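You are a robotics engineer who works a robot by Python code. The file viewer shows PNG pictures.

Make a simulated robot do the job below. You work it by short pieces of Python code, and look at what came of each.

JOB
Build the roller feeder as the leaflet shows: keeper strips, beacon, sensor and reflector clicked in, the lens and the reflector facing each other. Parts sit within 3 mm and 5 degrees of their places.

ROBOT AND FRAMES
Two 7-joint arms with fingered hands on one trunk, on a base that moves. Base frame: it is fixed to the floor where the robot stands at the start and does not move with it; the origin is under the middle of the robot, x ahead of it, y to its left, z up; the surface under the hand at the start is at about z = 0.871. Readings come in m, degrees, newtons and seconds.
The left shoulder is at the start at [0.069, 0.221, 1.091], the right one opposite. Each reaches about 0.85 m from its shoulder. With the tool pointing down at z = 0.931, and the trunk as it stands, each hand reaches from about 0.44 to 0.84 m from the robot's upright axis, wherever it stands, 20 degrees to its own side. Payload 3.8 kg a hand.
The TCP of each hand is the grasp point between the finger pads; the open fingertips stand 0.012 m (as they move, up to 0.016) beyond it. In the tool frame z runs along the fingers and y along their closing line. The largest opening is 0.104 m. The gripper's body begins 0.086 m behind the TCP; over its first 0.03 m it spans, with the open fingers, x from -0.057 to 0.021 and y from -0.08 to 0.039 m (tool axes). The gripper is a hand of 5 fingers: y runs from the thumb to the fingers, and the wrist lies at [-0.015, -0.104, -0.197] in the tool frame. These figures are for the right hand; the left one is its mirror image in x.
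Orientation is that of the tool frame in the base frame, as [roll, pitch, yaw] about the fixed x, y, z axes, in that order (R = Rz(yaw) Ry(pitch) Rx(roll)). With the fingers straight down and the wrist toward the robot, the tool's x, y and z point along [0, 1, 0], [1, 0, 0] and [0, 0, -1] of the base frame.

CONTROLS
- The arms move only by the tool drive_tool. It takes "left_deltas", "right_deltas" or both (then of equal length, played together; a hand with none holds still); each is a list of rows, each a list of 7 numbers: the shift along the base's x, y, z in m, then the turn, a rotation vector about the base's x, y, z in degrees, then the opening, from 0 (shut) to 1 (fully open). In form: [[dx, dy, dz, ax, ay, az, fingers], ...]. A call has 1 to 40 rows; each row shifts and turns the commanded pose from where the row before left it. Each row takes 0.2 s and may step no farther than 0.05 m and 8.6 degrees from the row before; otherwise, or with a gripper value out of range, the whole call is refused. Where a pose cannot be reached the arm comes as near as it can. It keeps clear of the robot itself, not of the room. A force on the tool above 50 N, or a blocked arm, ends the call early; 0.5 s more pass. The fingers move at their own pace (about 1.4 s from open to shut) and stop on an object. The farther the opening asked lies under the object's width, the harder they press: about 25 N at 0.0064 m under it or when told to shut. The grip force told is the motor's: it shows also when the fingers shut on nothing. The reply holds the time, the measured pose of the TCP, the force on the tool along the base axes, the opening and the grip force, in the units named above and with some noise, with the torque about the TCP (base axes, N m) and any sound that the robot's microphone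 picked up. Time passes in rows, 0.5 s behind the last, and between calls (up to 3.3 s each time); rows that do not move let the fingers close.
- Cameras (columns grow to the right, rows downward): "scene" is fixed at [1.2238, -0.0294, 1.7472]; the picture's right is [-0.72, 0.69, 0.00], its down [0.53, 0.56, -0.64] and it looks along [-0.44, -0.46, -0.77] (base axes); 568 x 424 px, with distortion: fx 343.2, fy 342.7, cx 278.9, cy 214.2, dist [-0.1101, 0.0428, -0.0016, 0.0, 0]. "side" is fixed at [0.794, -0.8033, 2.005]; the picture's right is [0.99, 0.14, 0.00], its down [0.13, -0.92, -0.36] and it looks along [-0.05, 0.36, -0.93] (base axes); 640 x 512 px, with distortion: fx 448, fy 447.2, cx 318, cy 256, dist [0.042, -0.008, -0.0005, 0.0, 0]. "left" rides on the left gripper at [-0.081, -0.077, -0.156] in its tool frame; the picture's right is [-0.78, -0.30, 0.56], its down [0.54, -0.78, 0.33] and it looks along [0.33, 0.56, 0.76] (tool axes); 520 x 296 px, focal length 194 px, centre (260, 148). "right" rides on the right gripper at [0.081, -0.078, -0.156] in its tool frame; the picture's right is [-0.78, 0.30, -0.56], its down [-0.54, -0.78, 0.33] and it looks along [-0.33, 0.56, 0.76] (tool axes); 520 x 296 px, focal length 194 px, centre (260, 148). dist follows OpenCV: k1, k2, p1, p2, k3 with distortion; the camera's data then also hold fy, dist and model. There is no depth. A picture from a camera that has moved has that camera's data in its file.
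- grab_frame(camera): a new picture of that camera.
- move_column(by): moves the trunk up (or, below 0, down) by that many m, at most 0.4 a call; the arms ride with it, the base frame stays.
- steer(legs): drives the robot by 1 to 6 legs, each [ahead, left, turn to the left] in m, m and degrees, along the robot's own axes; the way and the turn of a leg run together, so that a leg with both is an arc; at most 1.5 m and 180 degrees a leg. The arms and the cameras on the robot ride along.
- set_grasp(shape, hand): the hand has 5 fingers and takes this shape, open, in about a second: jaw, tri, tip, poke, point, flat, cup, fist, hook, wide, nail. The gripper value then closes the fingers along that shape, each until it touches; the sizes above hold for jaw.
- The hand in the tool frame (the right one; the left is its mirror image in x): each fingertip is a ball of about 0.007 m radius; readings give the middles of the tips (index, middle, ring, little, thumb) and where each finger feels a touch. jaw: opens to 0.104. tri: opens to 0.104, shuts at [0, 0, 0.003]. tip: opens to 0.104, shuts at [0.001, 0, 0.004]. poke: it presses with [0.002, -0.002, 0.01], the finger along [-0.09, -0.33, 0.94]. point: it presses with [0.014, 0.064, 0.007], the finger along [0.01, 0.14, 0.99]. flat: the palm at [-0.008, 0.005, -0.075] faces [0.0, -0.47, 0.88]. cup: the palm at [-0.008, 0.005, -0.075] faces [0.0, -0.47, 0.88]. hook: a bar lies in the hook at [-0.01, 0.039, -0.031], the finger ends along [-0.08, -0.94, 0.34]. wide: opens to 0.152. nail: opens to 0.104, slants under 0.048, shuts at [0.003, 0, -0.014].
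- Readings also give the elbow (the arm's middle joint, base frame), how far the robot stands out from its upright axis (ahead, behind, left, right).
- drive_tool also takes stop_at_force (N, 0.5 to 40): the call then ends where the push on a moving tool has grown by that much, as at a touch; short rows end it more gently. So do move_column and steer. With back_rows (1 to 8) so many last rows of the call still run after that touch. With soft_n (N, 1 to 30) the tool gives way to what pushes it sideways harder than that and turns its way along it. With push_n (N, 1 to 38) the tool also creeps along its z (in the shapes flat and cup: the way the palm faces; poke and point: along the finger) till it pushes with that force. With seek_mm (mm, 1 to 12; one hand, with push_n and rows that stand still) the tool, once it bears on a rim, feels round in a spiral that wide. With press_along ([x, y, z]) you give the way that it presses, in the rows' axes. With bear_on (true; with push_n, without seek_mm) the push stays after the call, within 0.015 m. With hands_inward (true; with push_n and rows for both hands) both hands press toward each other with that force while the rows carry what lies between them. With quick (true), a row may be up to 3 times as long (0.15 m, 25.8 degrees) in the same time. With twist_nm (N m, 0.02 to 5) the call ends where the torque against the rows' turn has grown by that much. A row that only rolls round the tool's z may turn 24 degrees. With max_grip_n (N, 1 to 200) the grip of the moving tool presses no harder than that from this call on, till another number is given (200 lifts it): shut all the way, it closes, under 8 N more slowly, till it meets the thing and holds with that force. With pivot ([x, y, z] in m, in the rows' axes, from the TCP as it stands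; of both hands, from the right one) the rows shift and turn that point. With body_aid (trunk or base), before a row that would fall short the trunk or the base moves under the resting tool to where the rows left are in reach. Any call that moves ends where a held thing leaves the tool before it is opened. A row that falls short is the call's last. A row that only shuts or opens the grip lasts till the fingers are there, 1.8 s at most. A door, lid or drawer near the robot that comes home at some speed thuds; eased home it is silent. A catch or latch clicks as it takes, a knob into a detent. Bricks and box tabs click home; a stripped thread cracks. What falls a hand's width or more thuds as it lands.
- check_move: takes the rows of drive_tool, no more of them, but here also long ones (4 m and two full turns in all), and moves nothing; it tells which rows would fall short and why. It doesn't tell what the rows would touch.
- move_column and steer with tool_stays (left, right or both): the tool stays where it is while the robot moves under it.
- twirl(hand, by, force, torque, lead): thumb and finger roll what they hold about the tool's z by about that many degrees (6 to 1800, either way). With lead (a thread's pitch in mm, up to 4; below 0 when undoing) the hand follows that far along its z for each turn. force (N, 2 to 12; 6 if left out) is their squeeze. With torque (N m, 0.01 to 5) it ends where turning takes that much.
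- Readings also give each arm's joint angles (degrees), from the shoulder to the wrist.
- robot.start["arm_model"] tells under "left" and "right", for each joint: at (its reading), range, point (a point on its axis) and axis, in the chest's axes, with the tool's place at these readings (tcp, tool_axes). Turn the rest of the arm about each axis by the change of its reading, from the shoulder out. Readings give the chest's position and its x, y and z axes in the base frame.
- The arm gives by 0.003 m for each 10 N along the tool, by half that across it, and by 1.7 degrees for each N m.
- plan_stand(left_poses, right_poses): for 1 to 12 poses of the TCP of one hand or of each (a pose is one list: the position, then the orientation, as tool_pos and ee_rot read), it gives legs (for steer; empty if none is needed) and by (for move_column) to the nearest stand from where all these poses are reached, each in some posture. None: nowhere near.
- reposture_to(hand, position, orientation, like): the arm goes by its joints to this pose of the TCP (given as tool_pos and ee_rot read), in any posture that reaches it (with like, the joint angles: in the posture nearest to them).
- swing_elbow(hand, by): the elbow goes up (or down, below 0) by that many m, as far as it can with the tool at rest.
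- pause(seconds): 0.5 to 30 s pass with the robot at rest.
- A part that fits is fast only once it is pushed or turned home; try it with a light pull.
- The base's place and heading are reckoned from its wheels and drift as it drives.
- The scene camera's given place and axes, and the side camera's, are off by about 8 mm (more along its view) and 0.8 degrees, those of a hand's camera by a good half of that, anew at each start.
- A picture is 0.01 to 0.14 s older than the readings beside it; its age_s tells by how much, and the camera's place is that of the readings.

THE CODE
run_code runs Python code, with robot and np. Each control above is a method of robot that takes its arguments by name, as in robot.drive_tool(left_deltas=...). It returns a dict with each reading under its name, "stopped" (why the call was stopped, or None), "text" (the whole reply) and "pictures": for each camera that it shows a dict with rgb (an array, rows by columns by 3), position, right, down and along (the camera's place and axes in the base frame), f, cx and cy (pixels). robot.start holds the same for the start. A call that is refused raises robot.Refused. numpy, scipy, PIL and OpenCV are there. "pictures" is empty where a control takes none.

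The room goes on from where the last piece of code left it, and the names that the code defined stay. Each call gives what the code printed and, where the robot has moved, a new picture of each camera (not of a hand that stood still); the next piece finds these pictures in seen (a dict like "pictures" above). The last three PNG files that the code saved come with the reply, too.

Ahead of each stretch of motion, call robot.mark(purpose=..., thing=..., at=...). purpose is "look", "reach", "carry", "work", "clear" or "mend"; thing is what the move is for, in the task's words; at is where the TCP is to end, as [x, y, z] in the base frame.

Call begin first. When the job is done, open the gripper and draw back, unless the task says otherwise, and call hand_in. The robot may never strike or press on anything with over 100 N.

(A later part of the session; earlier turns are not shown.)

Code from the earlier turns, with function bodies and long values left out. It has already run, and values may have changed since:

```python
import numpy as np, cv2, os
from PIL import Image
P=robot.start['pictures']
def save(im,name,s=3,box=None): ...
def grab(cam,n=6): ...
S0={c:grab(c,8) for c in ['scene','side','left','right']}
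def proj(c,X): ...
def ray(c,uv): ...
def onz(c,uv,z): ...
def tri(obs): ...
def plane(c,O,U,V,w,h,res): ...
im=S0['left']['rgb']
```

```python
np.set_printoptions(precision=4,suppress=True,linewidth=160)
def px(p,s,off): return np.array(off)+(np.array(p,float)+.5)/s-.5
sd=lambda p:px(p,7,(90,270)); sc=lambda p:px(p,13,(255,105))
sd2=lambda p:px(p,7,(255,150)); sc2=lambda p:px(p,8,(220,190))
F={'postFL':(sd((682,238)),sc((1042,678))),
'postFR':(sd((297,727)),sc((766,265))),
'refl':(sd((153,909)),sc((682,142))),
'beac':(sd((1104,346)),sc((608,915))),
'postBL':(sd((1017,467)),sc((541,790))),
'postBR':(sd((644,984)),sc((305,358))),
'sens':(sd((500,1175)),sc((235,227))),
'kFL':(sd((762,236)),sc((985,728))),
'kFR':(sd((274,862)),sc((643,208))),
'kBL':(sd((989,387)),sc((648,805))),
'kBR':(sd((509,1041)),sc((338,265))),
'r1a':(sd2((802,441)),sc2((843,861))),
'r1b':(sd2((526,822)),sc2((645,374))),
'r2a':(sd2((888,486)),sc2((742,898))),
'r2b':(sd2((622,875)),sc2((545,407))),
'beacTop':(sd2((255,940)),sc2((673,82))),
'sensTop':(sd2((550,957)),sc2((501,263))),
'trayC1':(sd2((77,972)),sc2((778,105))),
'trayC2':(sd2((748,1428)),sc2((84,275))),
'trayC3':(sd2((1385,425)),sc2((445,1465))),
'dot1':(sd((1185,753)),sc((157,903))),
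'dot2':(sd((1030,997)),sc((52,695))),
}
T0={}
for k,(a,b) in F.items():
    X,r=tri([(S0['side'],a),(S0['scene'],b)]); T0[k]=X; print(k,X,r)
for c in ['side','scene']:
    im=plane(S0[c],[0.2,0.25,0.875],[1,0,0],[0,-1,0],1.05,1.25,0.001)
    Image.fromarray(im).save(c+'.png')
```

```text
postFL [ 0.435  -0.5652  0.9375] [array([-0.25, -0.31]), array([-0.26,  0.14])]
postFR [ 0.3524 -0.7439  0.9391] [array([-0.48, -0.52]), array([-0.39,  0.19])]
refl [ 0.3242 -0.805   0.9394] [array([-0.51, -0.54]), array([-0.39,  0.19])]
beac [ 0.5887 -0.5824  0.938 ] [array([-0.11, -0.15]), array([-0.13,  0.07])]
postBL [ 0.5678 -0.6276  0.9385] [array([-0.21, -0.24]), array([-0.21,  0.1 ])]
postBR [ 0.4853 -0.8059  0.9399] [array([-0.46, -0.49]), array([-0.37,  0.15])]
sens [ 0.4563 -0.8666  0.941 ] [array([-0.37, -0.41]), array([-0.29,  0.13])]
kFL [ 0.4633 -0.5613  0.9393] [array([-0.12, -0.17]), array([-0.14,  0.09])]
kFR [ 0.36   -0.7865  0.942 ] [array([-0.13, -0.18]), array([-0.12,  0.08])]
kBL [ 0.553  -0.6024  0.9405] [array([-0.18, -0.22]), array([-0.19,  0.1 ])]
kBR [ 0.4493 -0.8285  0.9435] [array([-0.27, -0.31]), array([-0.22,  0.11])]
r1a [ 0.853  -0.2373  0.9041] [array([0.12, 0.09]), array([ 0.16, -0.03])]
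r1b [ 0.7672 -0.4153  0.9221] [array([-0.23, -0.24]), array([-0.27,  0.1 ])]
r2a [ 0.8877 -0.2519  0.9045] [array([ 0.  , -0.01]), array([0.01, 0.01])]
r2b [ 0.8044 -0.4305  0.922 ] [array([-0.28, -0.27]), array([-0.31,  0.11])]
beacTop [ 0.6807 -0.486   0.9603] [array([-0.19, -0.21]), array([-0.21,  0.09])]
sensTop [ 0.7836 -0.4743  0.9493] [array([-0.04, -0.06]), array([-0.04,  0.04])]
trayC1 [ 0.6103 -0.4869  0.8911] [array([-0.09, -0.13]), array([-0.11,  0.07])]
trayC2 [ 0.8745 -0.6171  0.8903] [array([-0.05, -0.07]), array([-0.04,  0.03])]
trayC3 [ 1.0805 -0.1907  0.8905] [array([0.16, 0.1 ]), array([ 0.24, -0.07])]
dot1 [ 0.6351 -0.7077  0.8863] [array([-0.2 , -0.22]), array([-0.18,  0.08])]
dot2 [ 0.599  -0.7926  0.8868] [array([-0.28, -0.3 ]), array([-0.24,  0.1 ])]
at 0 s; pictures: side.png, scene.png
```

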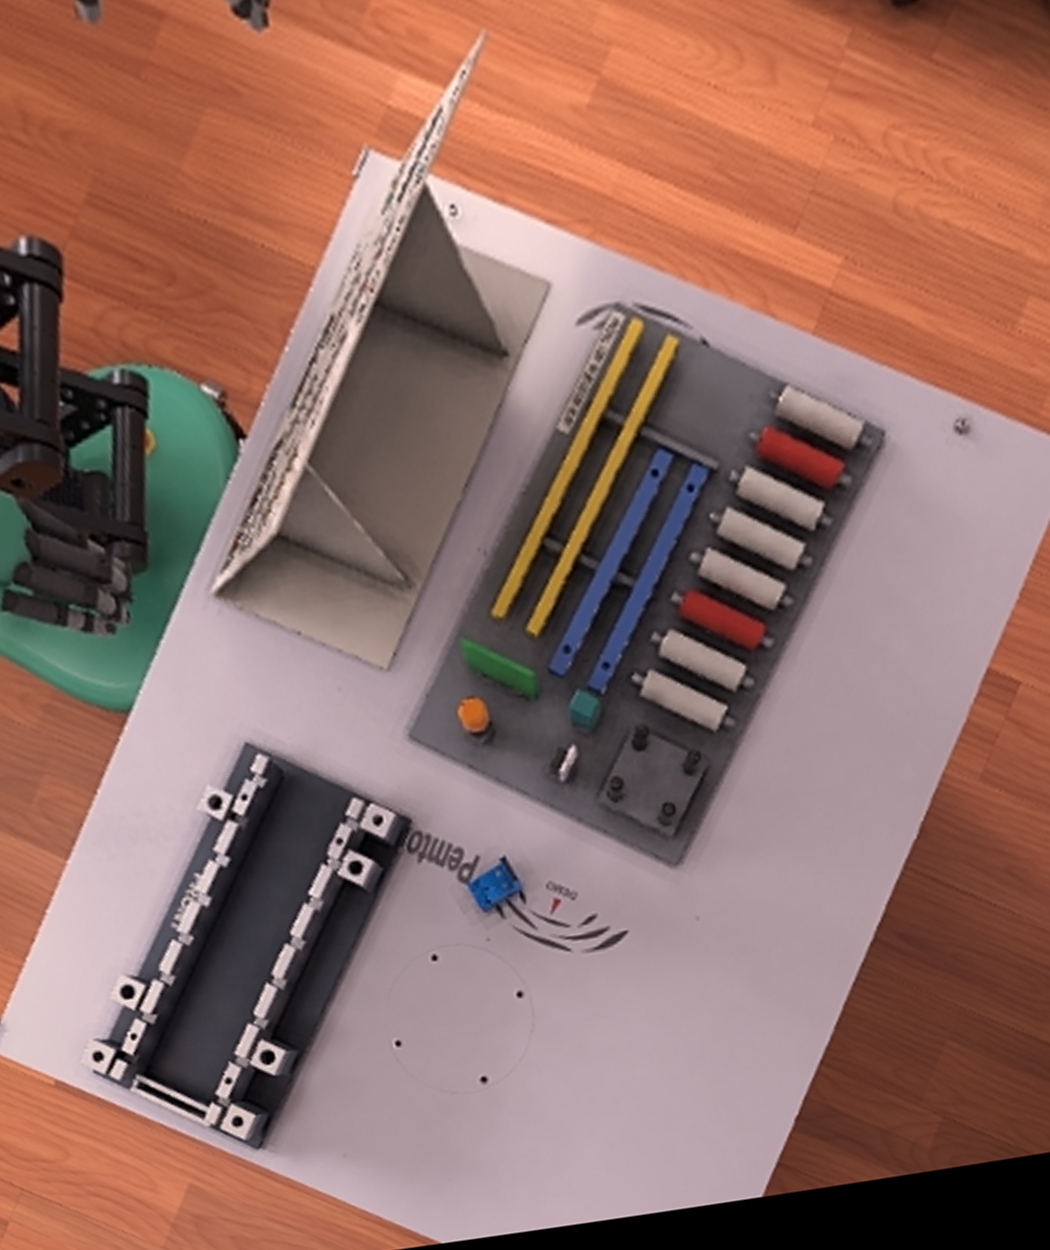

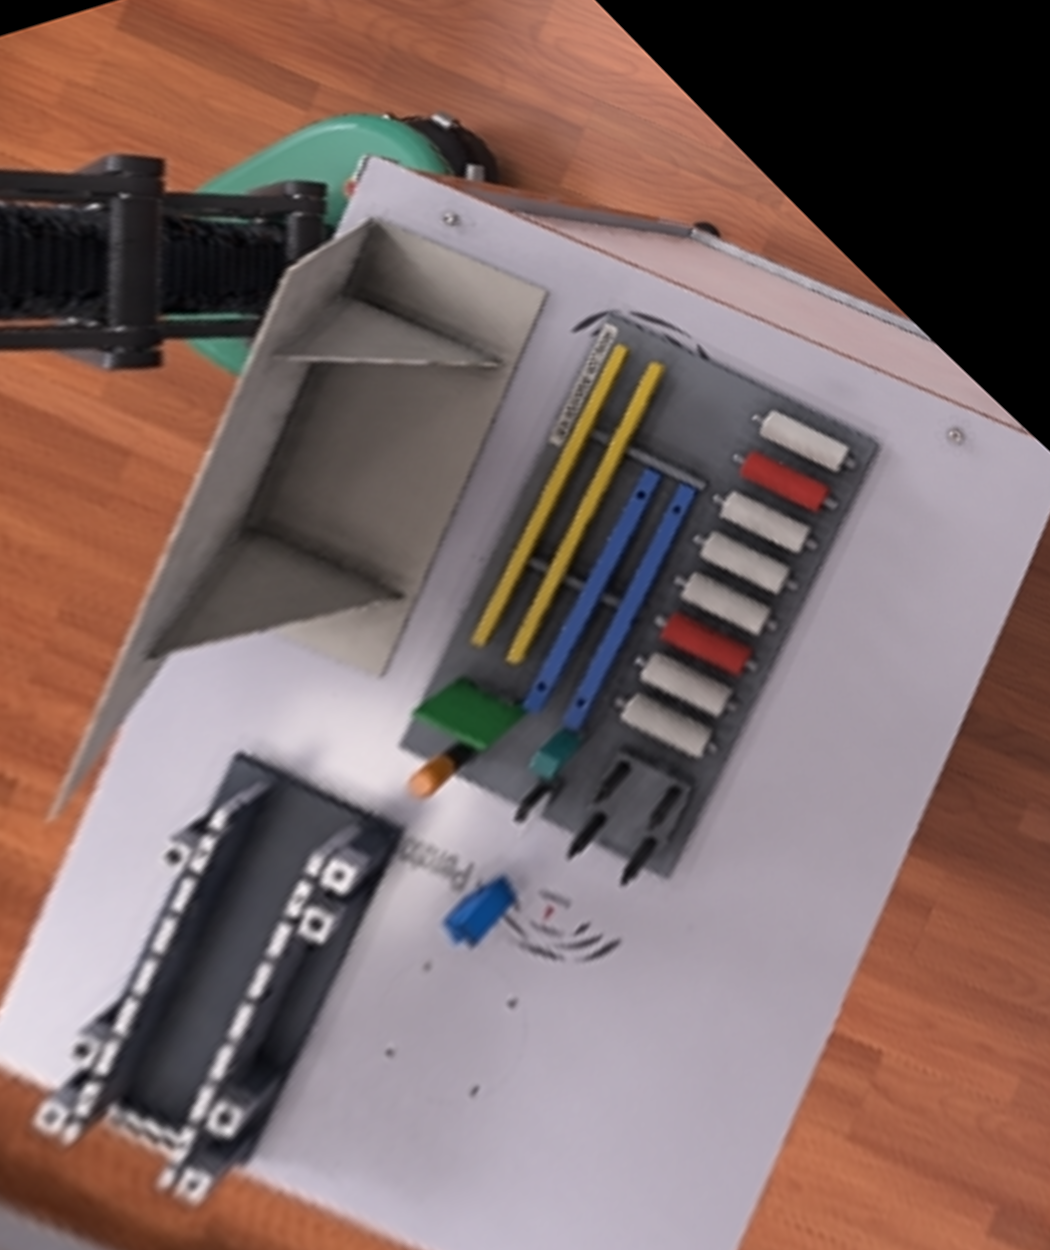

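```python
save(S0['side']['rgb'],'a.png',2.5)
save(S0['scene']['rgb'],'b.png',2.8)
save(S0['left']['rgb'],'c.png',3)
```

```text
at 0 s; pictures: a.png, b.png, c.png
```

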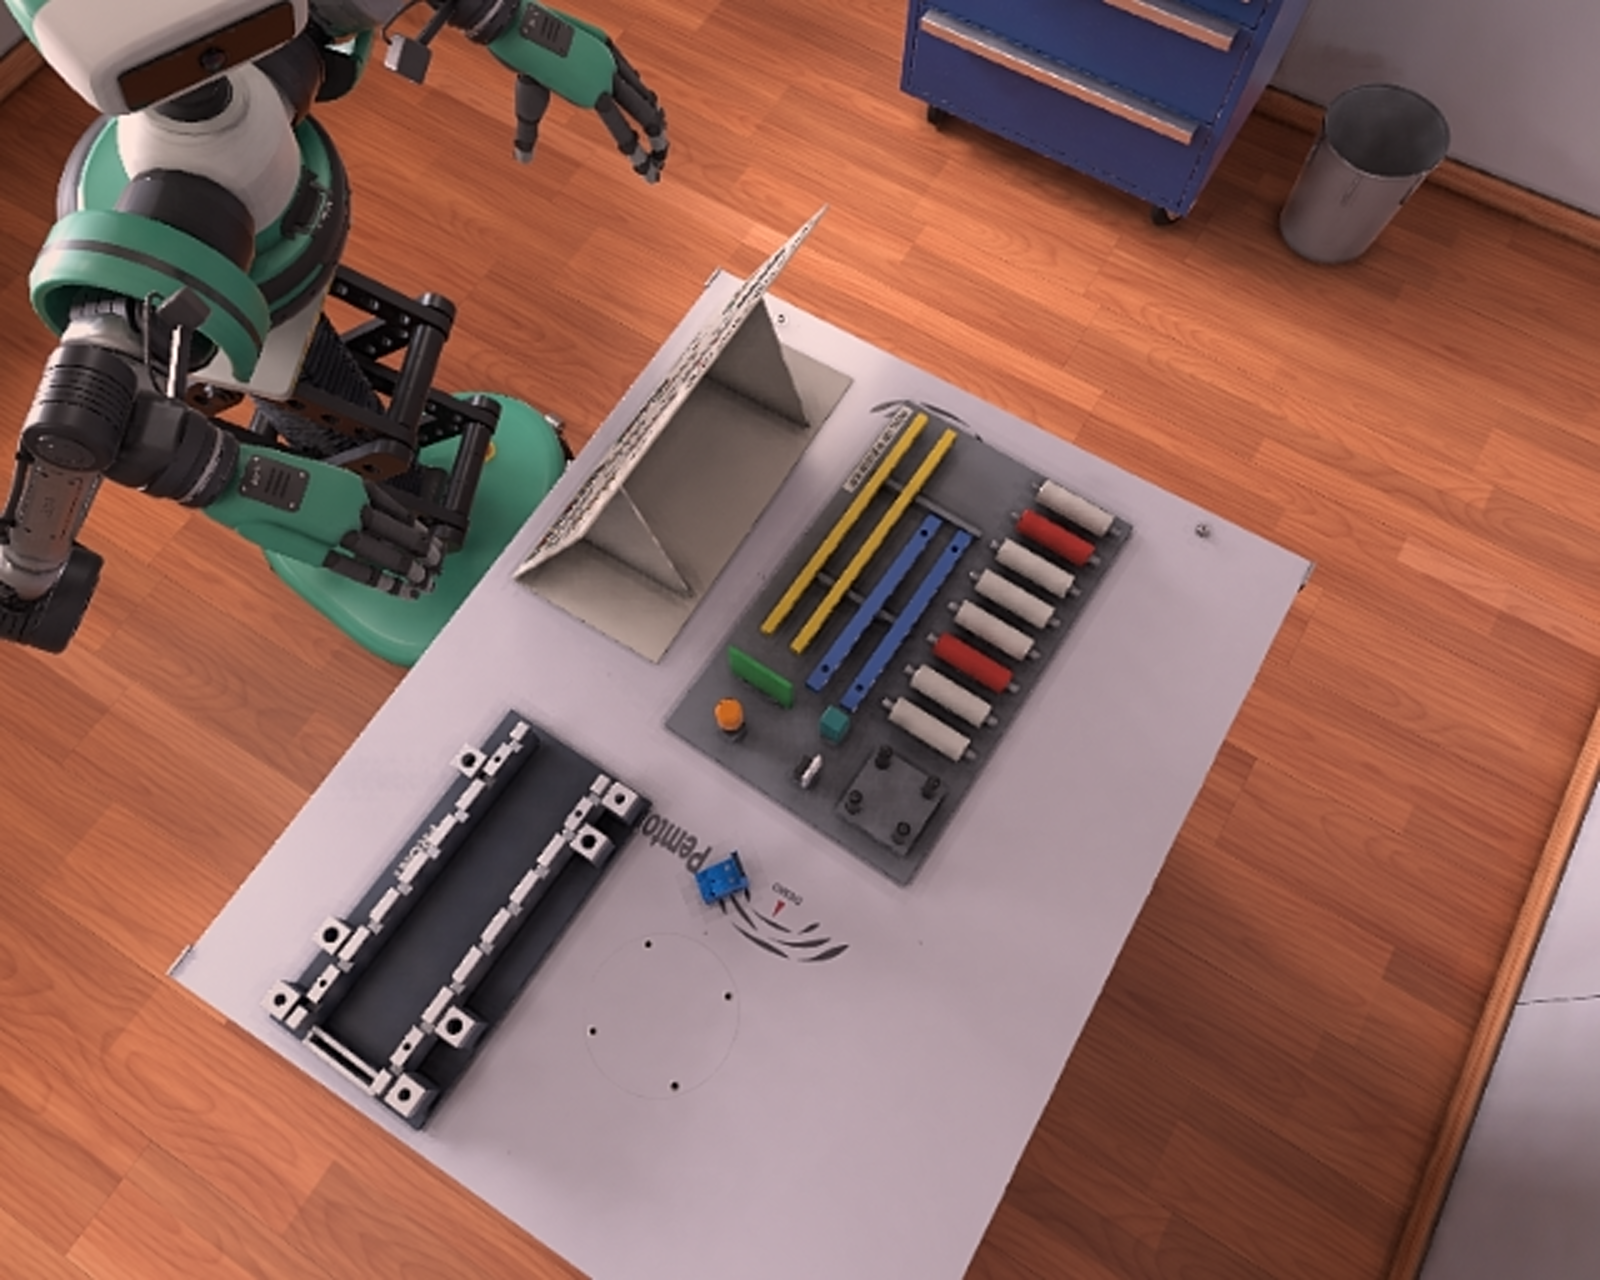

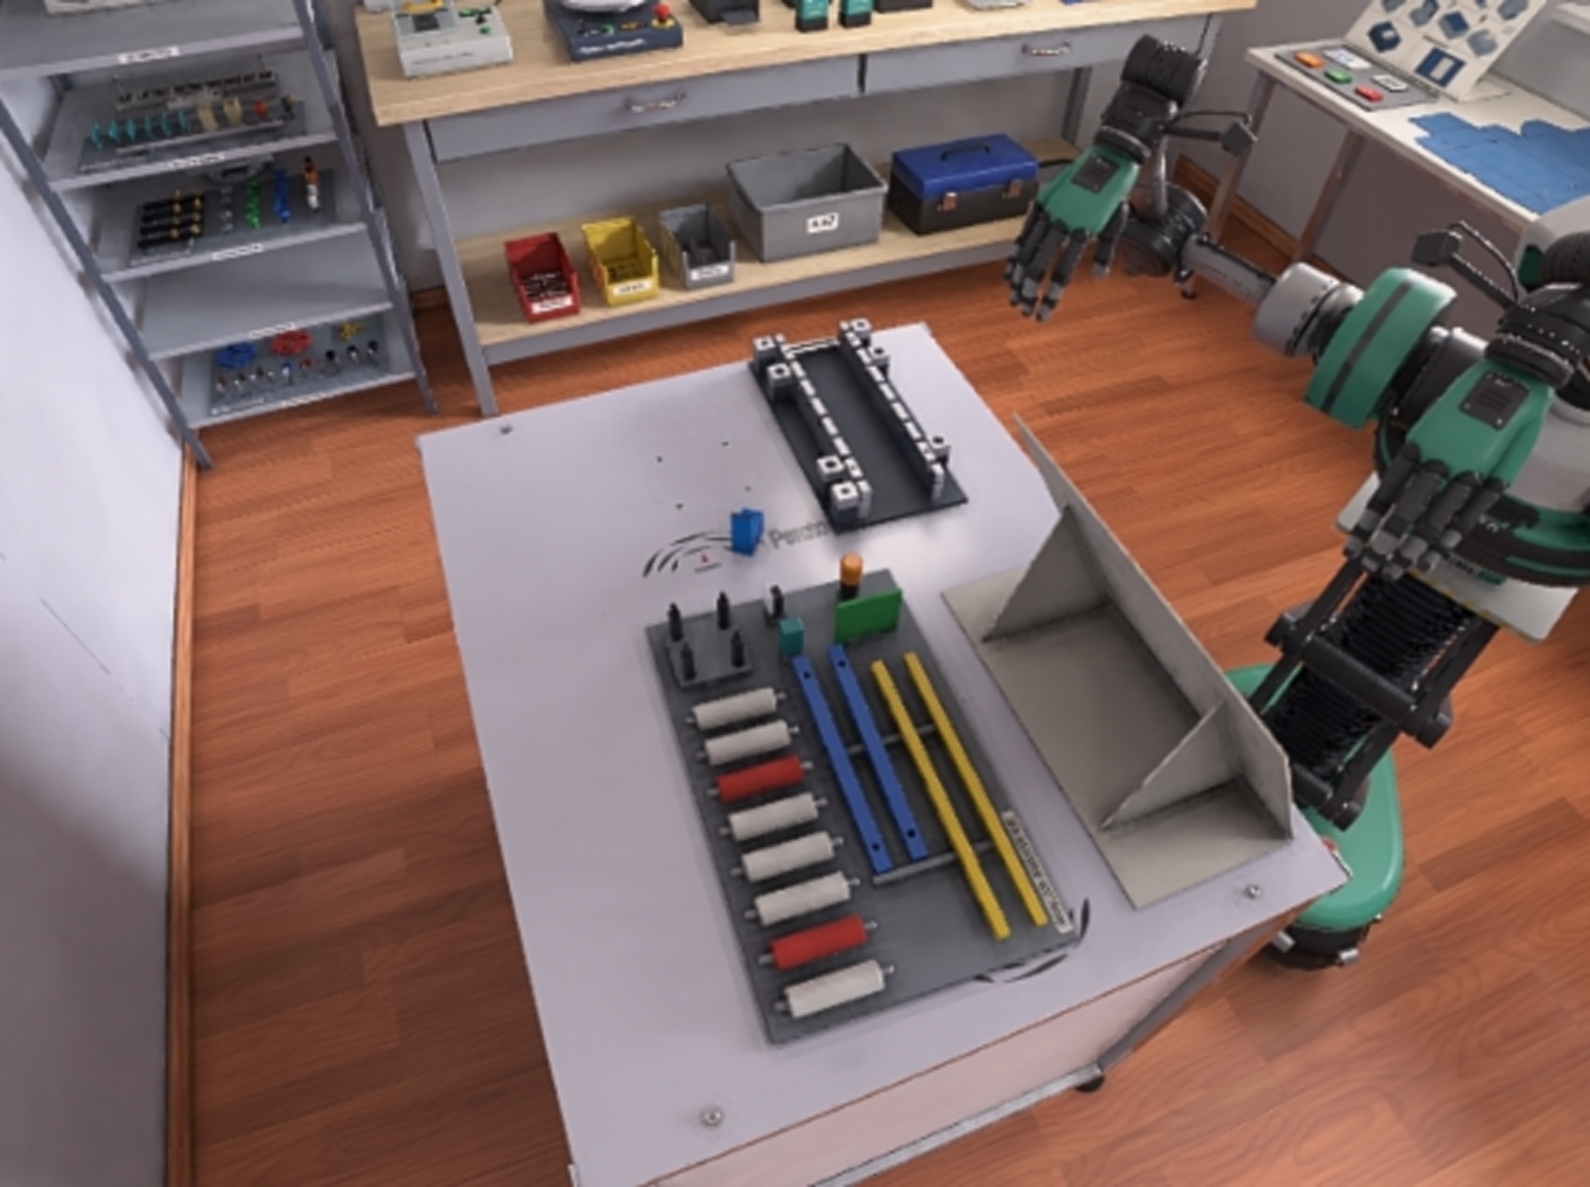

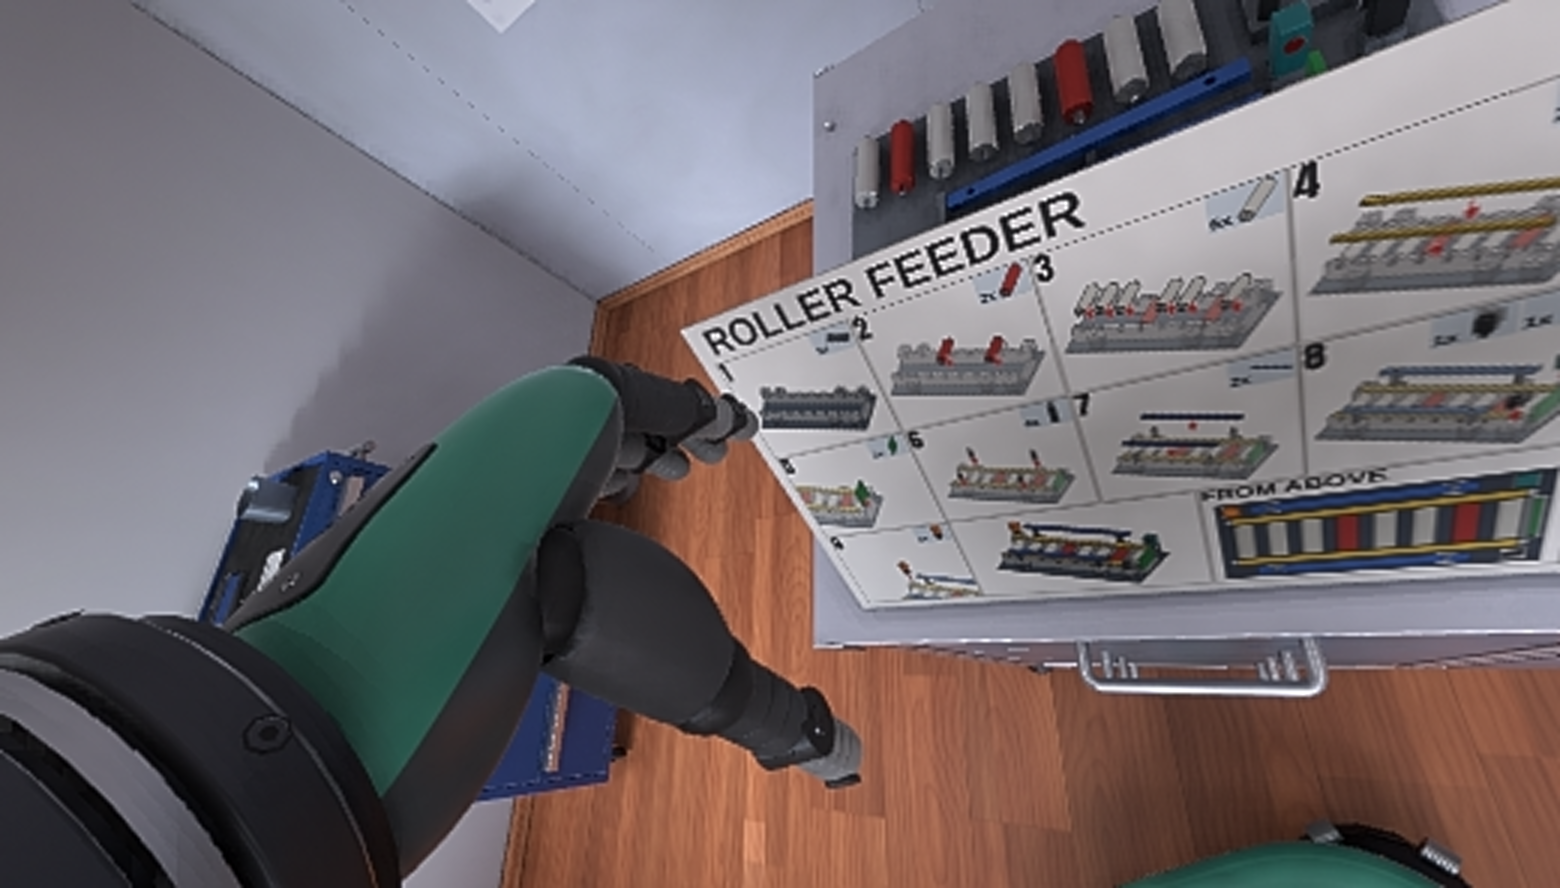

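```python
from scipy.spatial.transform import Rotation as Rot
for p in ([1.02,-0.17,0.89],[0.88,-0.45,0.89],[0.41,-0.81,0.92]):
    for yaw in (65,155):
        try:
            r=robot.plan_stand(right_poses=[p+[180,0,yaw]])
            print(p,yaw,r['text'])
        except Exception as e: print(e)
r=robot.check_move(right_deltas=[[0.5,0.0,-0.29,0,0,65,1]])
print(r)
```

```text
[1.02, -0.17, 0.89] 65 legs: [[0.525, 0.45, 0.0]]
by: 0.0
[1.02, -0.17, 0.89] 155 legs: [[0.75, 0.375, 0.0]]
by: 0.0
[0.88, -0.45, 0.89] 65 legs: [[0.075, -0.225, 0.0], [0.0, 0.0, 30.0]]
by: -0.1
[0.88, -0.45, 0.89] 155 legs: None
by: None
[0.41, -0.81, 0.92] 65 legs: [[0.0, -0.15, 0.0]]
by: 0.0
[0.41, -0.81, 0.92] 155 legs: [[0.0, -0.3, 0.0]]
by: 0.0
{'stopped': None, 'text': 'right hand would fall short: row 1 (row 1: joint 2 at its end (1 is at the shoulder); short by 0.25 m and 28.0 degrees; no clear posture reaches the last pose from here; it does with the base 0.3 m ahead and 0.0 to the left and the trunk moved by -0.15; with body_aid the robot looks for a place from which the rows are in reach)\nright fingertips at the last pose, as now bent (base frame): [[0.904, -0.403, 0.892], [0.92, -0.409, 0.891], [0.936, -0.416, 0.895], [0.948, -0.425, 0.914], [0.86, -0.512, 0.893]]', 'right hand would fall short': 'row 1 (row 1: joint 2 at its end (1 is at the shoulder); short by 0.25 m and 28.0 degrees; no clear posture reaches the last pose from here; it does with the base 0.3 m ahead and 0.0 to the left and the trunk moved by -0.15; with body_aid the robot looks for a place from which the rows are in reach)', 'right fingertips at the last pose, as now bent (base frame)': [[0.904, -0.403, 0.892], [0.92, -0.409, 0.891], [0.936, -0.416, 0.895], [0.948, -0.425, 0.914], [0.86, -0.512, 0.893]], 'pictures':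 {}}
at 0 s; pictures: scene, side
```

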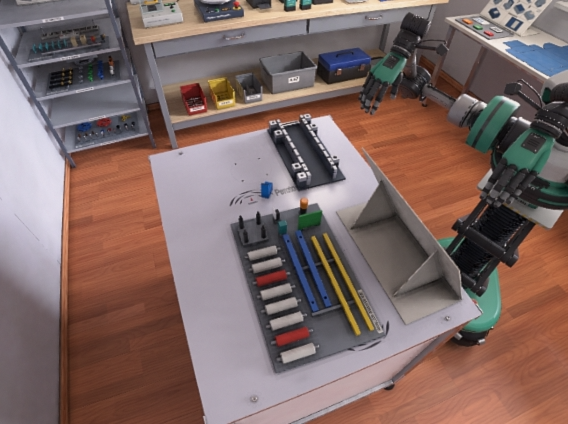

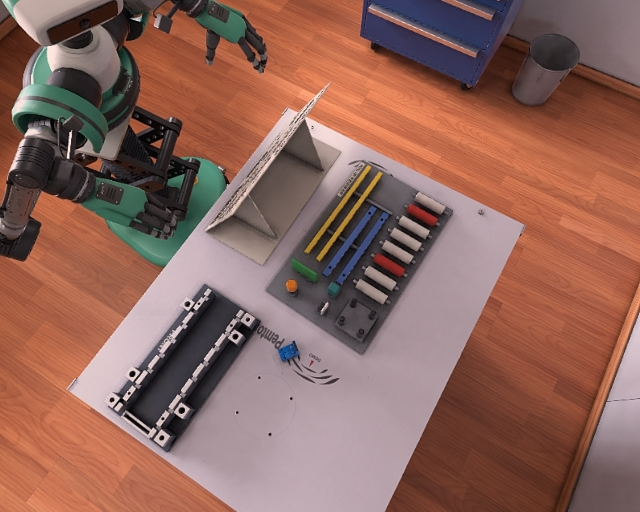

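```python
s25=lambda p:px(p,2.5,(0,0)); c28=lambda p:px(p,2.8,(0,0)); l3=lambda p:px(p,3,(0,0))
G={'tFL':[('side',s25((719,269))),('scene',c28((1352,876))),('left',l3((815,647)))],
'tFR':[('side',s25((167,973))),('scene',c28((925,323)))],
'tBL':[('side',s25((1313,565))),('left',l3((815,73)))],
'screwFL':[('side',s25((781,319))),('scene',c28((1253,890)))],
'screwBL':[('side',s25((1203,530))),('scene',c28((711,1115))),('left',l3((830,126)))],
'leafTL':[('side',s25((826,205))),('scene',c28((1287,757))),('left',l3((681,329)))],
'leafTR':[('side',s25((620,487))),('scene',c28((1015,412))),('right',px((1222,420),5,(0,0)))],
'leafBR':[('side',s25((514,579))),('right',px((682,884),5,(0,0)))],
'leafBL':[('scene',c28((1292,838))),('left',l3((866,609)))],
'standR':[('side',s25((657,662))),('scene',c28((941,592))),('right',px((1026,668),5,(0,0)))],
'standL':[('side',s25((853,377))),('scene',c28((1138,908)))],
}
th=np.radians(-22.8); A_=np.array([np.cos(th),np.sin(th),0]); L_=np.array([-np.sin(th),np.cos(th),0])
al=lambda X:np.round([X@A_,X@L_,X[2]],3)
for k,o in G.items():
    X,r=tri([(S0[c],p) for c,p in o]); T0[k]=X; print(k,X,al(X),r)
for p in [(1596,700),(1400,1275),(1260,105),(1600,245),(1320,262),(1165,220),(935,120),(420,665),(560,440),(275,570)]:
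    X=onz(S0['side'],s25(p),0.0)[0]; print('side',p,X,al(X))
for p in [(195,470),(190,1180),(430,410),(487,412),(1190,295),(1190,200),(1330,965)]:
    X=onz(S0['scene'],c28(p),0.0)[0]; print('scene',p,X,al(X))
X=onz(S0['scene'],c28((418,437)),0.88)[0];print('tBR',X,al(X))
for k in T0: print(k,al(T0[k]))
```

```text
tFL [0.5632 0.1015 0.8744] [0.48  0.312 0.874] [array([-0.99, -0.1 ]), array([2.07, 0.98]), array([ 1.31, -2.01])]
tFR [ 0.1846 -0.7954  0.8803] [ 0.478 -0.662  0.88 ] [array([-0.97, -0.99]), array([-0.71,  0.34])]
tBL [ 1.2855 -0.1952  0.8715] [1.261 0.318 0.872] [array([ 0.9 , -1.39]), array([0.99, 0.05])]
screwFL [0.6551 0.0308 0.8852] [0.592 0.282 0.885] [array([0.19, 0.24]), array([ 0.32, -0.09])]
screwBL [ 1.1573 -0.1767  0.8808] [1.135 0.286 0.881] [array([-1.14, -0.68]), array([1.88, 3.71]), array([ 1.79, -2.32])]
leafTL [ 0.7073 -0.0164  1.1357] [0.658 0.259 1.136] [array([-0.66, -0.52]), array([2.32, 1.43]), array([ 2.31, -2.22])]
leafTR [ 0.5605 -0.3871  1.1471] [ 0.667 -0.14   1.147] [array([-9.59, 11.53]), array([2.08, 3.84]), array([  0.12, -19.63])]
leafBR [ 0.4107 -0.3413  0.8667] [ 0.511 -0.156  0.867] [array([ 0.04, -0.02]), array([-0.01,  0.  ])]
leafBL [0.5693 0.038  0.8774] [0.51  0.256 0.877] [array([2.57, 0.71]), array([ 1.98, -1.62])]
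standR [ 0.5853 -0.4185  0.8786] [ 0.702 -0.159  0.879] [array([-0.96, -0.37]), array([1.06, 1.42]), array([2.45, 0.21])]
standL [ 0.751  -0.0394  0.8877] [0.708 0.255 0.888] [array([0.18, 0.2 ]), array([ 0.28, -0.08])]
side (1596, 700) [2.1612 0.0581 0.    ] [1.97  0.891 0.   ]
side (1400, 1275) [ 1.7595 -0.9464  0.    ] [ 1.989 -0.191  0.   ]
side (1260, 105) [1.5516 1.43   0.    ] [0.876 1.92  0.   ]
side (1600, 245) [2.2718 1.1217 0.    ] [1.66  1.914 0.   ]
side (1320, 262) [1.6826 1.0004 0.    ] [1.163 1.574 0.   ]
side (1165, 220) [1.3482 1.0708 0.    ] [0.828 1.51  0.   ]
side (935, 120) [0.8146 1.2865 0.    ] [0.252 1.502 0.   ]
side (420, 665) [-0.0146 -0.19    0.    ] [ 0.06  -0.181  0.   ]
side (560, 440) [0.1395 0.3297 0.    ] [0.001 0.358 0.   ]
side (275, 570) [-0.3431 -0.0386  0.    ] [-0.301 -0.168  0.   ]
scene (195, 470) [ 1.0769 -2.5316  0.    ] [ 1.974 -1.917  0.   ]
scene (190, 1180) [ 1.7857 -0.8482  0.    ] [ 1.975 -0.09   0.   ]
scene (430, 410) [ 0.4653 -2.2817  0.    ] [ 1.313 -1.923  0.   ]
scene (487, 412) [ 0.3511 -2.1552  0.    ] [ 1.159 -1.851  0.   ]
scene (1190, 295) [-1.6599 -1.0783  0.    ] [-1.112 -1.637  0.   ]
scene (1190, 200) [-2.2488 -1.416   0.    ] [-1.524 -2.177  0.   ]
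scene (1330, 965) [ 0.1016  0.2736 -0.    ] [-0.012  0.292 -0.   ]
tBR [ 0.8898 -1.1072  0.88  ] [ 1.249 -0.676  0.88 ]
postFL [ 0.62  -0.352  0.938]
postFR [ 0.613 -0.549  0.939]
refl [ 0.611 -0.616  0.939]
beac [ 0.768 -0.309  0.938]
postBL [ 0.767 -0.359  0.939]
postBR [ 0.76  -0.555  0.94 ]
sens [ 0.756 -0.622  0.941]
kFL [ 0.645 -0.338  0.939]
kFR [ 0.637 -0.586  0.942]
kBL [ 0.743 -0.341  0.941]
kBR [ 0.735 -0.59   0.943]
r1a [0.878 0.112 0.904]
r1b [ 0.868 -0.086  0.922]
r2a [0.916 0.112 0.905]
r2b [ 0.908 -0.085  0.922]
beacTop [ 0.816 -0.184  0.96 ]
sensTop [ 0.906 -0.134  0.949]
trayC1 [ 0.751 -0.212  0.891]
trayC2 [ 1.045 -0.23   0.89 ]
trayC3 [1.07  0.243 0.891]
dot1 [ 0.86  -0.406  0.886]
dot2 [ 0.859 -0.499  0.887]
tFL [0.48  0.312 0.874]
tFR [ 0.478 -0.662  0.88 ]
tBL [1.261 0.318 0.872]
screwFL [0.592 0.282 0.885]
screwBL [1.135 0.286 0.881]
leafTL [0.658 0.259 1.136]
leafTR [ 0.667 -0.14   1.147]
leafBR [ 0.511 -0.156  0.867]
leafBL [0.51  0.256 0.877]
standR [ 0.702 -0.159  0.879]
standL [0.708 0.255 0.888]
at 0 s; pictures: none, as the robot has not moved
```

```python
p0=np.array(robot.start['right_tool_pos'])
for z in (0.89,1.1,0.6):
  for x in (0.7,0.78,0.82,0.86,0.9,0.94,1.0,1.1):
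    d=np.array([x,-0.24,z])-p0
    r=robot.check_move(right_deltas=[list(d)+[0,0,0,1]])
    print(z,x,r['text'].split('\n')[0][:260])
```

```text
0.89 0.7 every row is in reach
0.89 0.78 right hand would fall short: row 1 (row 1: joint 1, 2 at its end (1 is at the shoulder); short by 0.045 m and 0.0 degrees; another posture of the arm reaches the last pose; with body_aid the robot looks for a place from which the rows are in reach)
0.89 0.82 right hand would fall short: row 1 (row 1: joint 1, 2 at its end (1 is at the shoulder); short by 0.09 m and 0.0 degrees; the last pose is in reach with the trunk moved by -0.1 m; with body_aid the robot looks for a place from which the rows are in reach)
0.89 0.86 right hand would fall short: row 1 (row 1: joint 1, 2 at its end (1 is at the shoulder); short by 0.134 m and 0.0 degrees; no clear posture reaches the last pose from here; it does with the base 0.1 m ahead and 0.0 to the left and the trunk moved by -0.15; wit
0.89 0.9 right hand would fall short: row 1 (row 1: joint 1, 2 at its end (1 is at the shoulder); short by 0.179 m and 0.0 degrees; no clear posture reaches the last pose from here; it does with the base 0.2 m ahead and 0.0 to the left; with body_aid the robot looks fo
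0.89 0.94 right hand would fall short: row 1 (row 1: joint 1, 2 at its end (1 is at the shoulder); short by 0.222 m and 0.0 degrees; no clear posture reaches the last pose from here; it does with the base 0.2 m ahead and 0.0 to the left; with body_aid the robot looks fo
0.89 1.0 right hand would fall short: row 1 (row 1: joint 1, 2 at its end (1 is at the shoulder); short by 0.288 m and 0.0 degrees; no clear posture reaches the last pose from here; it does with the base 0.3 m ahead and 0.0 to the left; with body_aid the robot looks fo
0.89 1.1 right hand would fall short: row 1 (row 1: joint 2 at its end (1 is at the shoulder); short by 0.399 m and 0.0 degrees; no clear posture reaches the last pose from here; it does with the base 0.45 m ahead and 0.0 to the left; with body_aid the robot looks for 
1.1 0.7 every row is in reach
1.1 0.78 right hand would fall short: row 1 (row 1: joint 2 at its end (1 is at the shoulder); short by 0.078 m and 0.0 degrees; no clear posture reaches the last pose from here; it does with the base 0.1 m ahead and 0.0 to the left; it does with the tool turned by [21
1.1 0.82 right hand would fall short: row 1 (row 1: joint 2 at its end (1 is at the shoulder); short by 0.12 m and 0.0 degrees; no clear posture reaches the last pose from here; it does with the base 0.2 m ahead and 0.0 to the left; it does with the tool turned by [0.0
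1.1 0.86 right hand would fall short: row 1 (row 1: joint 2 at its end (1 is at the shoulder); short by 0.164 m and 0.0 degrees; no clear posture reaches the last pose from here; it does with the base 0.2 m ahead and 0.0 to the left; with body_aid the robot looks for a
1.1 0.9 right hand would fall short: row 1 (row 1: joint 2 at its end (1 is at the shoulder); short by 0.208 m and 0.0 degrees; no clear posture reaches the last pose from here; it does with the base 0.2 m ahead and 0.0 to the left; with body_aid the robot looks for a
1.1 0.94 right hand would fall short: row 1 (row 1: joint 2 at its end (1 is at the shoulder); short by 0.249 m and 0.0 degrees; no clear posture reaches the last pose from here; it does with the base 0.3 m ahead and 0.0 to the left; with body_aid the robot looks for a
1.1 1.0 right hand would fall short: row 1 (row 1: joint 2 at its end (1 is at the shoulder); short by 0.313 m and 0.0 degrees; no clear posture reaches the last pose from here; it does with the base 0.3 m ahead and 0.0 to the left; with body_aid the robot looks for a
1.1 1.1 right hand would fall short: row 1 (row 1: joint 2 at its end (1 is at the shoulder); short by 0.417 m and 0.0 degrees; no clear posture reaches the last pose from here; it does with the base 0.45 m ahead and 0.0 to the left; with body_aid the robot looks for 
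0.6 0.7 every row is in reach
0.6 0.78 right hand would fall short: row 1 (row 1: the arm is stretched; short by 0.065 m and 0.0 degrees; the last pose is in reach with the trunk moved by -0.15 m; with body_aid the robot looks for a place from which the rows are in reach)
0.6 0.82 right hand would fall short: row 1 (row 1: the arm is stretched; short by 0.11 m and 0.0 degrees; the last pose is in reach with the trunk moved by -0.15 m; with body_aid the robot looks for a place from which the rows are in reach)
0.6 0.86 right hand would fall short: row 1 (row 1: the arm is stretched; short by 0.157 m and 0.0 degrees; no clear posture reaches the last pose from here; it does with the base 0.1 m ahead and 0.0 to the left and the trunk moved by -0.15; with body_aid the robot loo
0.6 0.9 right hand would fall short: row 1 (row 1: the arm is stretched; short by 0.202 m and 0.0 degrees; no clear posture reaches the last pose from here; it does with the base 0.1 m ahead and 0.0 to the left and the trunk moved by -0.15; with body_aid the robot loo
0.6 0.94 right hand would fall short: row 1 (row 1: joint 1, 2 at its end (1 is at the shoulder); short by 0.307 m and 0.0 degrees; no clear posture reaches the last pose from here; it does with the base 0.2 m ahead and 0.0 to the left and the trunk moved by -0.15; wit
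0.6 1.0 right hand would fall short: row 1 (row 1: joint 1, 2 at its end (1 is at the shoulder); short by 0.362 m and 0.0 degrees; no clear posture reaches the last pose from here; it does with the base 0.2 m ahead and 0.0 to the left and the trunk moved by -0.15; wit
0.6 1.1 right hand would fall short: row 1 (row 1: joint 1, 2 at its end (1 is at the shoulder); short by 0.458 m and 0.0 degrees; no clear posture reaches the last pose from here; it does with the base 0.3 m ahead and 0.0 to the left and the trunk moved by -0.15; wit
at 0 s; pictures: scene, side
```

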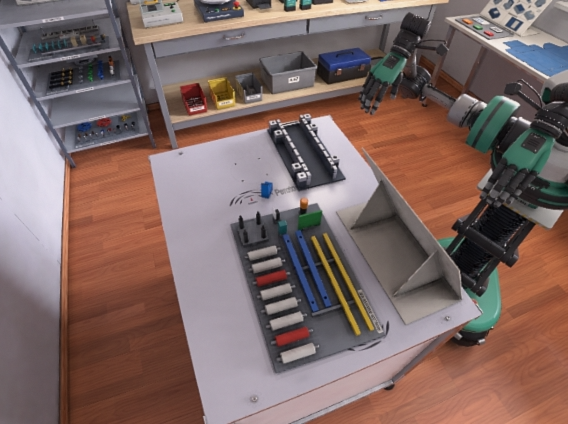

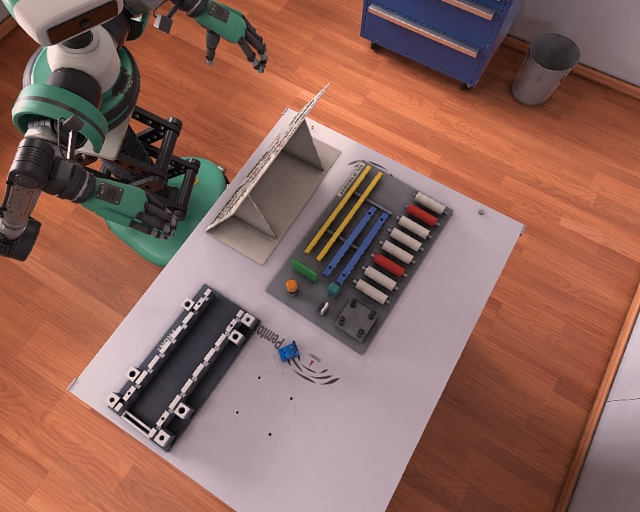

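```python
ims=[]
for c,z in (('side',0.17),('scene',0.17),('left',0.17),('right',0.17)):
    im=plane(S0[c],[-0.45,0.5,z],[1,0,0],[0,-1,0],1.1,1.0,0.002).copy()
    for r in (0.2,0.25,0.3,0.35):
        cv2.circle(im,(225,250),int(r/0.002),(255,255,0),1)
    cv2.line(im,(0,250),(550,250),(0,255,255),1); cv2.line(im,(225,0),(225,500),(0,255,255),1)
    ims.append(im)
Image.fromarray(np.vstack([np.hstack(ims[:2]),np.hstack(ims[2:])])).save('a.png')
for k,o in {'knee1':[('side',s25((435,300))),('scene',c28((1437,725)))],'knee2':[('side',s25((487,405))),('scene',c28((1345,818)))],
 'handle':[('left',l3((1322,690))),('right',px((385,838),5,(0,0)))],'handle2':[('left',l3((1090,688))),('right',px((155,570),5,(0,0)))]}.items():
    X,r=tri([(S0[c],p) for c,p in o]); print(k,X,al(X),r)
for p in [(1090,1082),(1060,1075),(900,1160)]:
  for z in (0.03,0.12):
    X=onz(S0['scene'],c28(p),z)[0]; print('scene',p,X,al(X))
```

```text
knee1 [0.1624 0.1083 0.7216] [0.108 0.163 0.722] [array([1.  , 1.42]), array([ 1.51, -0.53])]
knee2 [0.1681 0.1073 0.4648] [0.113 0.164 0.465] [array([1.04, 1.32]), array([ 1.48, -0.48])]
handle [ 0.396  -0.2197  0.7502] [ 0.45  -0.049  0.75 ] [array([-0.13, -0.56]), array([-0.63,  0.26])]
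handle2 [ 0.4568 -0.0742  0.7399] [0.45  0.109 0.74 ] [array([-0.12, -1.33]), array([-2.05,  0.49])]
scene (1090, 1082) [0.5985 0.0678 0.03  ] [0.525 0.294 0.03 ]
scene (1090, 1082) [0.6313 0.0627 0.12  ] [0.558 0.302 0.12 ]
scene (1060, 1075) [0.6253 0.0246 0.03  ] [0.567 0.265 0.03 ]
scene (1060, 1075) [0.6566 0.0218 0.12  ] [0.597 0.275 0.12 ]
scene (900, 1160) [ 0.9145 -0.0777  0.03  ] [0.873 0.283 0.03 ]
scene (900, 1160) [ 0.9307 -0.0752  0.12  ] [0.887 0.291 0.12 ]
at 0 s; pictures: a.png
```

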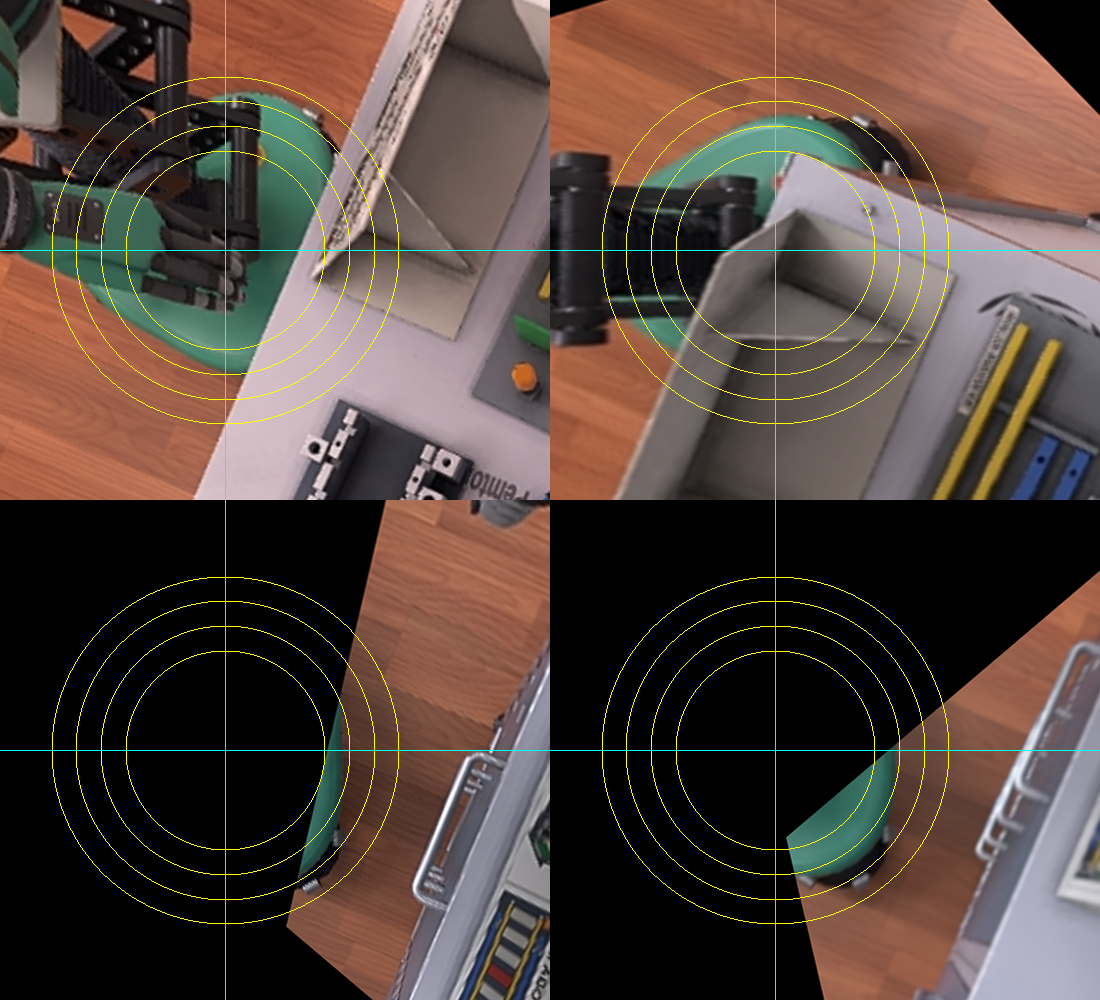

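```python
from scipy.optimize import least_squares
AM=robot.start['arm_model']
def rv(a,t): return Rot.from_rotvec(np.asarray(a,float)/np.linalg.norm(a)*t).as_matrix()
def _rod(a,t):
    K=np.array([[0,-a[2],a[1]],[a[2],0,-a[0]],[-a[1],a[0],0]]); return np.eye(3)+np.sin(t)*K+(1-np.cos(t))*K@K
_AM={h:dict(at=np.array(AM[h]['at']),pt=np.array(AM[h]['point']),ax=np.array(AM[h]['axis'])/np.linalg.norm(AM[h]['axis'],axis=1,keepdims=True),tcp=np.array(AM[h]['tcp']),R=np.array(AM[h]['tool_axes']).T,rng=np.array(AM[h]['range'])) for h in AM}
def fk(h,q):
    m=_AM[h]; R=np.eye(3); t=np.zeros(3); pts=[];axs=[]
    for i in range(7):
        pts.append(R@m['pt'][i]+t); axs.append(R@m['ax'][i])
        Ri=_rod(m['ax'][i],np.radians(q[i]-m['at'][i])); ti=m['pt'][i]-Ri@m['pt'][i]
        t=R@ti+t; R=R@Ri
    return R@m['tcp']+t,R@m['R'],np.array(pts),np.array(axs)
def ik(h,p,R,q0,it=60):
    m=_AM[h]; q=np.array(q0,float)
    for _ in range(it):
        pp,RR,pts,axs=fk(h,q)
        e=np.r_[p-pp,0.3*Rot.from_matrix(R@RR.T).as_rotvec()]
        if np.linalg.norm(e)<2e-4: break
        J=np.vstack([np.cross(axs,pp-pts).T,0.3*axs.T])
        w=np.ones(7)
        for k in range(2):
            Jw=J*w; dq=w*(Jw.T@np.linalg.solve(Jw@Jw.T+4e-4*np.eye(6),e))
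            w=np.where(((q<=m['rng'][:,0]+.01)&(dq<0))|((q>=m['rng'][:,1]-.01)&(dq>0)),0,w)
        dq=np.degrees(dq); dq*=min(1,20/np.abs(dq).max())
        q=np.clip(q+dq,m['rng'][:,0],m['rng'][:,1])
    return q,np.linalg.norm(e),pts
def Rdown(yaw): # yaw = direction of tool y in the plane (deg)
    c,s=np.cos(np.radians(yaw)),np.sin(np.radians(yaw))
    return np.array([[-s,c,0],[c,s,0],[0,0,-1]],float).T
print(Rot.from_matrix(Rdown(0)).as_euler('xyz',degrees=True))
CP=np.array(robot.start['chest position']); CA=np.array(robot.start['chest axes']).T
for h in ('left','right'):
    p,R,pts,_=fk(h,robot.start[h+'_joint angles']); print(CP+CA@p,CP+CA@pts[3],robot.start[h+'_elbow'])
def scan(h,p,R,cp=CP,ca=CA,n=25):
    m=_AM[h]; out=[]; rs=np.random.RandomState(0)
    for i in range(n):
        q0=m['rng'][:,0]+(m['rng'][:,1]-m['rng'][:,0])*rs.rand(7); q0[5]=-abs(q0[5])
        q,e,pts=ik(h,ca.T@(np.array(p)-cp),ca.T@R,q0)
        if e<1e-3 and q[5]<0: out.append((np.min(np.minimum(q-m['rng'][:,0],m['rng'][:,1]-q)),q,cp+ca@pts[3]))
    out.sort(key=lambda x:-x[0]); return out
def show(h,p,yaw,**k):
    o=scan(h,p,Rdown(yaw),**k)
    print(h,p,yaw,len(o),*( [np.round(o[0][0]),np.round(o[0][1]),np.round(o[0][2],2),'elbow z range',np.round([min(x[2][2] for x in o),max(x[2][2] for x in o)],2)] if o else []))
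cp2=np.array([0.0,0,1.22]); ca2=np.eye(3)
for kw in ({},dict(cp=cp2,ca=ca2)):
    print('--')
    for p in ([0.69,-0.1,0.89],[0.69,0,0.89],[0.6,0,0.89],[0.4,0.1,0.89],[0.4,0.0,0.89],[0.45,-0.2,1.2]): show('right',p,0,**kw)
    for p in ([0.53,0.15,0.93],[0.53,0.0,0.93],[0.53,-0.15,0.93],[0.45,-0.2,1.2]): show('right',p,90,**kw)
    show('right',[0.54,-0.25,0.91],-90,**kw)
```

```text
[180.   0.  90.]
[ 0.4921 -0.0657  1.2113] [0.3366 0.207  1.2103] [0.3381, 0.2071, 1.211]
[ 0.385  -0.4573  1.1855] [ 0.0837 -0.512   1.1217] [0.0834, -0.5133, 1.1221]
--
right [0.69, -0.1, 0.89] 0 10 45.0 [ 109.   28. -102.   75.   68.  -60.   56.] [ 0.34 -0.33  1.12] elbow z range [0.92 1.12]
right [0.69, 0, 0.89] 0 9 34.0 [ 112.   11. -108.   64.   74.  -59.   63.] [ 0.36 -0.25  1.14] elbow z range [0.95 1.14]
right [0.6, 0, 0.89] 0 10 38.0 [102.  23. -91.  92.  55. -77.  73.] [ 0.35 -0.31  1.09] elbow z range [0.89 1.09]
code10:26: RuntimeWarning: divide by zero encountered in scalar divide
  dq=np.degrees(dq); dq*=min(1,20/np.abs(dq).max())
right [0.4, 0.1, 0.89] 0 10 28.0 [ 118.    7. -102.  116.   65.  -87.  111.] [ 0.35 -0.23  1.17] elbow z range [0.84 1.17]
right [0.4, 0.0, 0.89] 0 10 12.0 [109.  30. -96. 132.  56. -92. 103.] [ 0.33 -0.34  1.12] elbow z range [0.82 1.12]
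right [0.45, -0.2, 1.2] 0 10 22.0 [ -8. 125.  64. 108. 108. -86.  49.] [ 0.15 -0.44  1.27] elbow z range [1.16 1.34]
right [0.53, 0.15, 0.93] 90 10 27.0 [ 91.   4. -67.  68.  90. -74. -31.] [ 0.36 -0.21  1.05] elbow z range [0.96 1.25]
right [0.53, 0.0, 0.93] 90 7 38.0 [ 87.  29. -64.  87.  97. -77. -36.] [ 0.33 -0.34  1.04] elbow z range [0.92 1.04]
right [0.53, -0.15, 0.93] 90 8 33.0 [ 86.  49. -62.  91. 108. -82. -51.] [ 0.27 -0.42  1.05] elbow z range [0.92 1.2 ]
right [0.45, -0.2, 1.2] 90 9 12.0 [-23. 129.  65.  82. 152. -92. -53.] [ 0.2  -0.43  1.25] elbow z range [1.13 1.34]
right [0.54, -0.25, 0.91] -90 6 16.0 [ 132.   34. -127.   95.   91.  -99.  141.] [ 0.3  -0.36  1.21] elbow z range [1.14 1.21]
--
right [0.69, -0.1, 0.89] 0 10 41.0 [  85.   19. -106.   58.   64.  -46.   56.] [ 0.32 -0.29  1.19] elbow z range [1.04 1.19]
right [0.69, 0, 0.89] 0 9 25.0 [  81.    2. -101.   43.   61.  -51.   56.] [ 0.33 -0.2   1.17] elbow z range [1.07 1.17]
right [0.6, 0, 0.89] 0 10 41.0 [  81.   18. -100.   79.   47.  -62.   76.] [ 0.32 -0.28  1.17] elbow z range [1.   1.17]
right [0.4, 0.1, 0.89] 0 10 29.0 [  86.    6. -109.  106.   44.  -83.  110.] [ 0.33 -0.23  1.19] elbow z range [0.95 1.19]
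right [0.4, 0.0, 0.89] 0 10 22.0 [  80.   28. -106.  122.   35.  -84.  103.] [ 0.3  -0.33  1.17] elbow z range [0.93 1.17]
right [0.45, -0.2, 1.2] 0 10 21.0 [101.  64. -70. 122.  79. -94.  56.] [ 0.19 -0.47  1.26] elbow z range [1.16 1.47]
right [0.53, 0.15, 0.93] 90 8 24.0 [ 73.   1. -78.  54.  94. -61. -45.] [ 0.32 -0.2   1.14] elbow z range [1.06 1.14]
right [0.53, 0.0, 0.93] 90 8 49.0 [ 68.  26. -73.  76.  97. -66. -49.] [ 0.3  -0.32  1.13] elbow z range [1.02 1.13]
right [0.53, -0.15, 0.93] 90 7 48.0 [ 72.  46. -79.  80. 111. -67. -65.] [ 0.26 -0.41  1.16] elbow z range [1.01 1.16]
right [0.45, -0.2, 1.2] 90 9 19.0 [ 88.  56. -57.  94. 120. -96. -44.] [ 0.22 -0.45  1.23] elbow z range [1.15 1.46]
right [0.54, -0.25, 0.91] -90 10 19.0 [ 103.   28. -128.   83.   83.  -89.  143.] [ 0.31 -0.34  1.26] elbow z range [0.99 1.27]
at 0 s; pictures: none, as the robot has not moved
```

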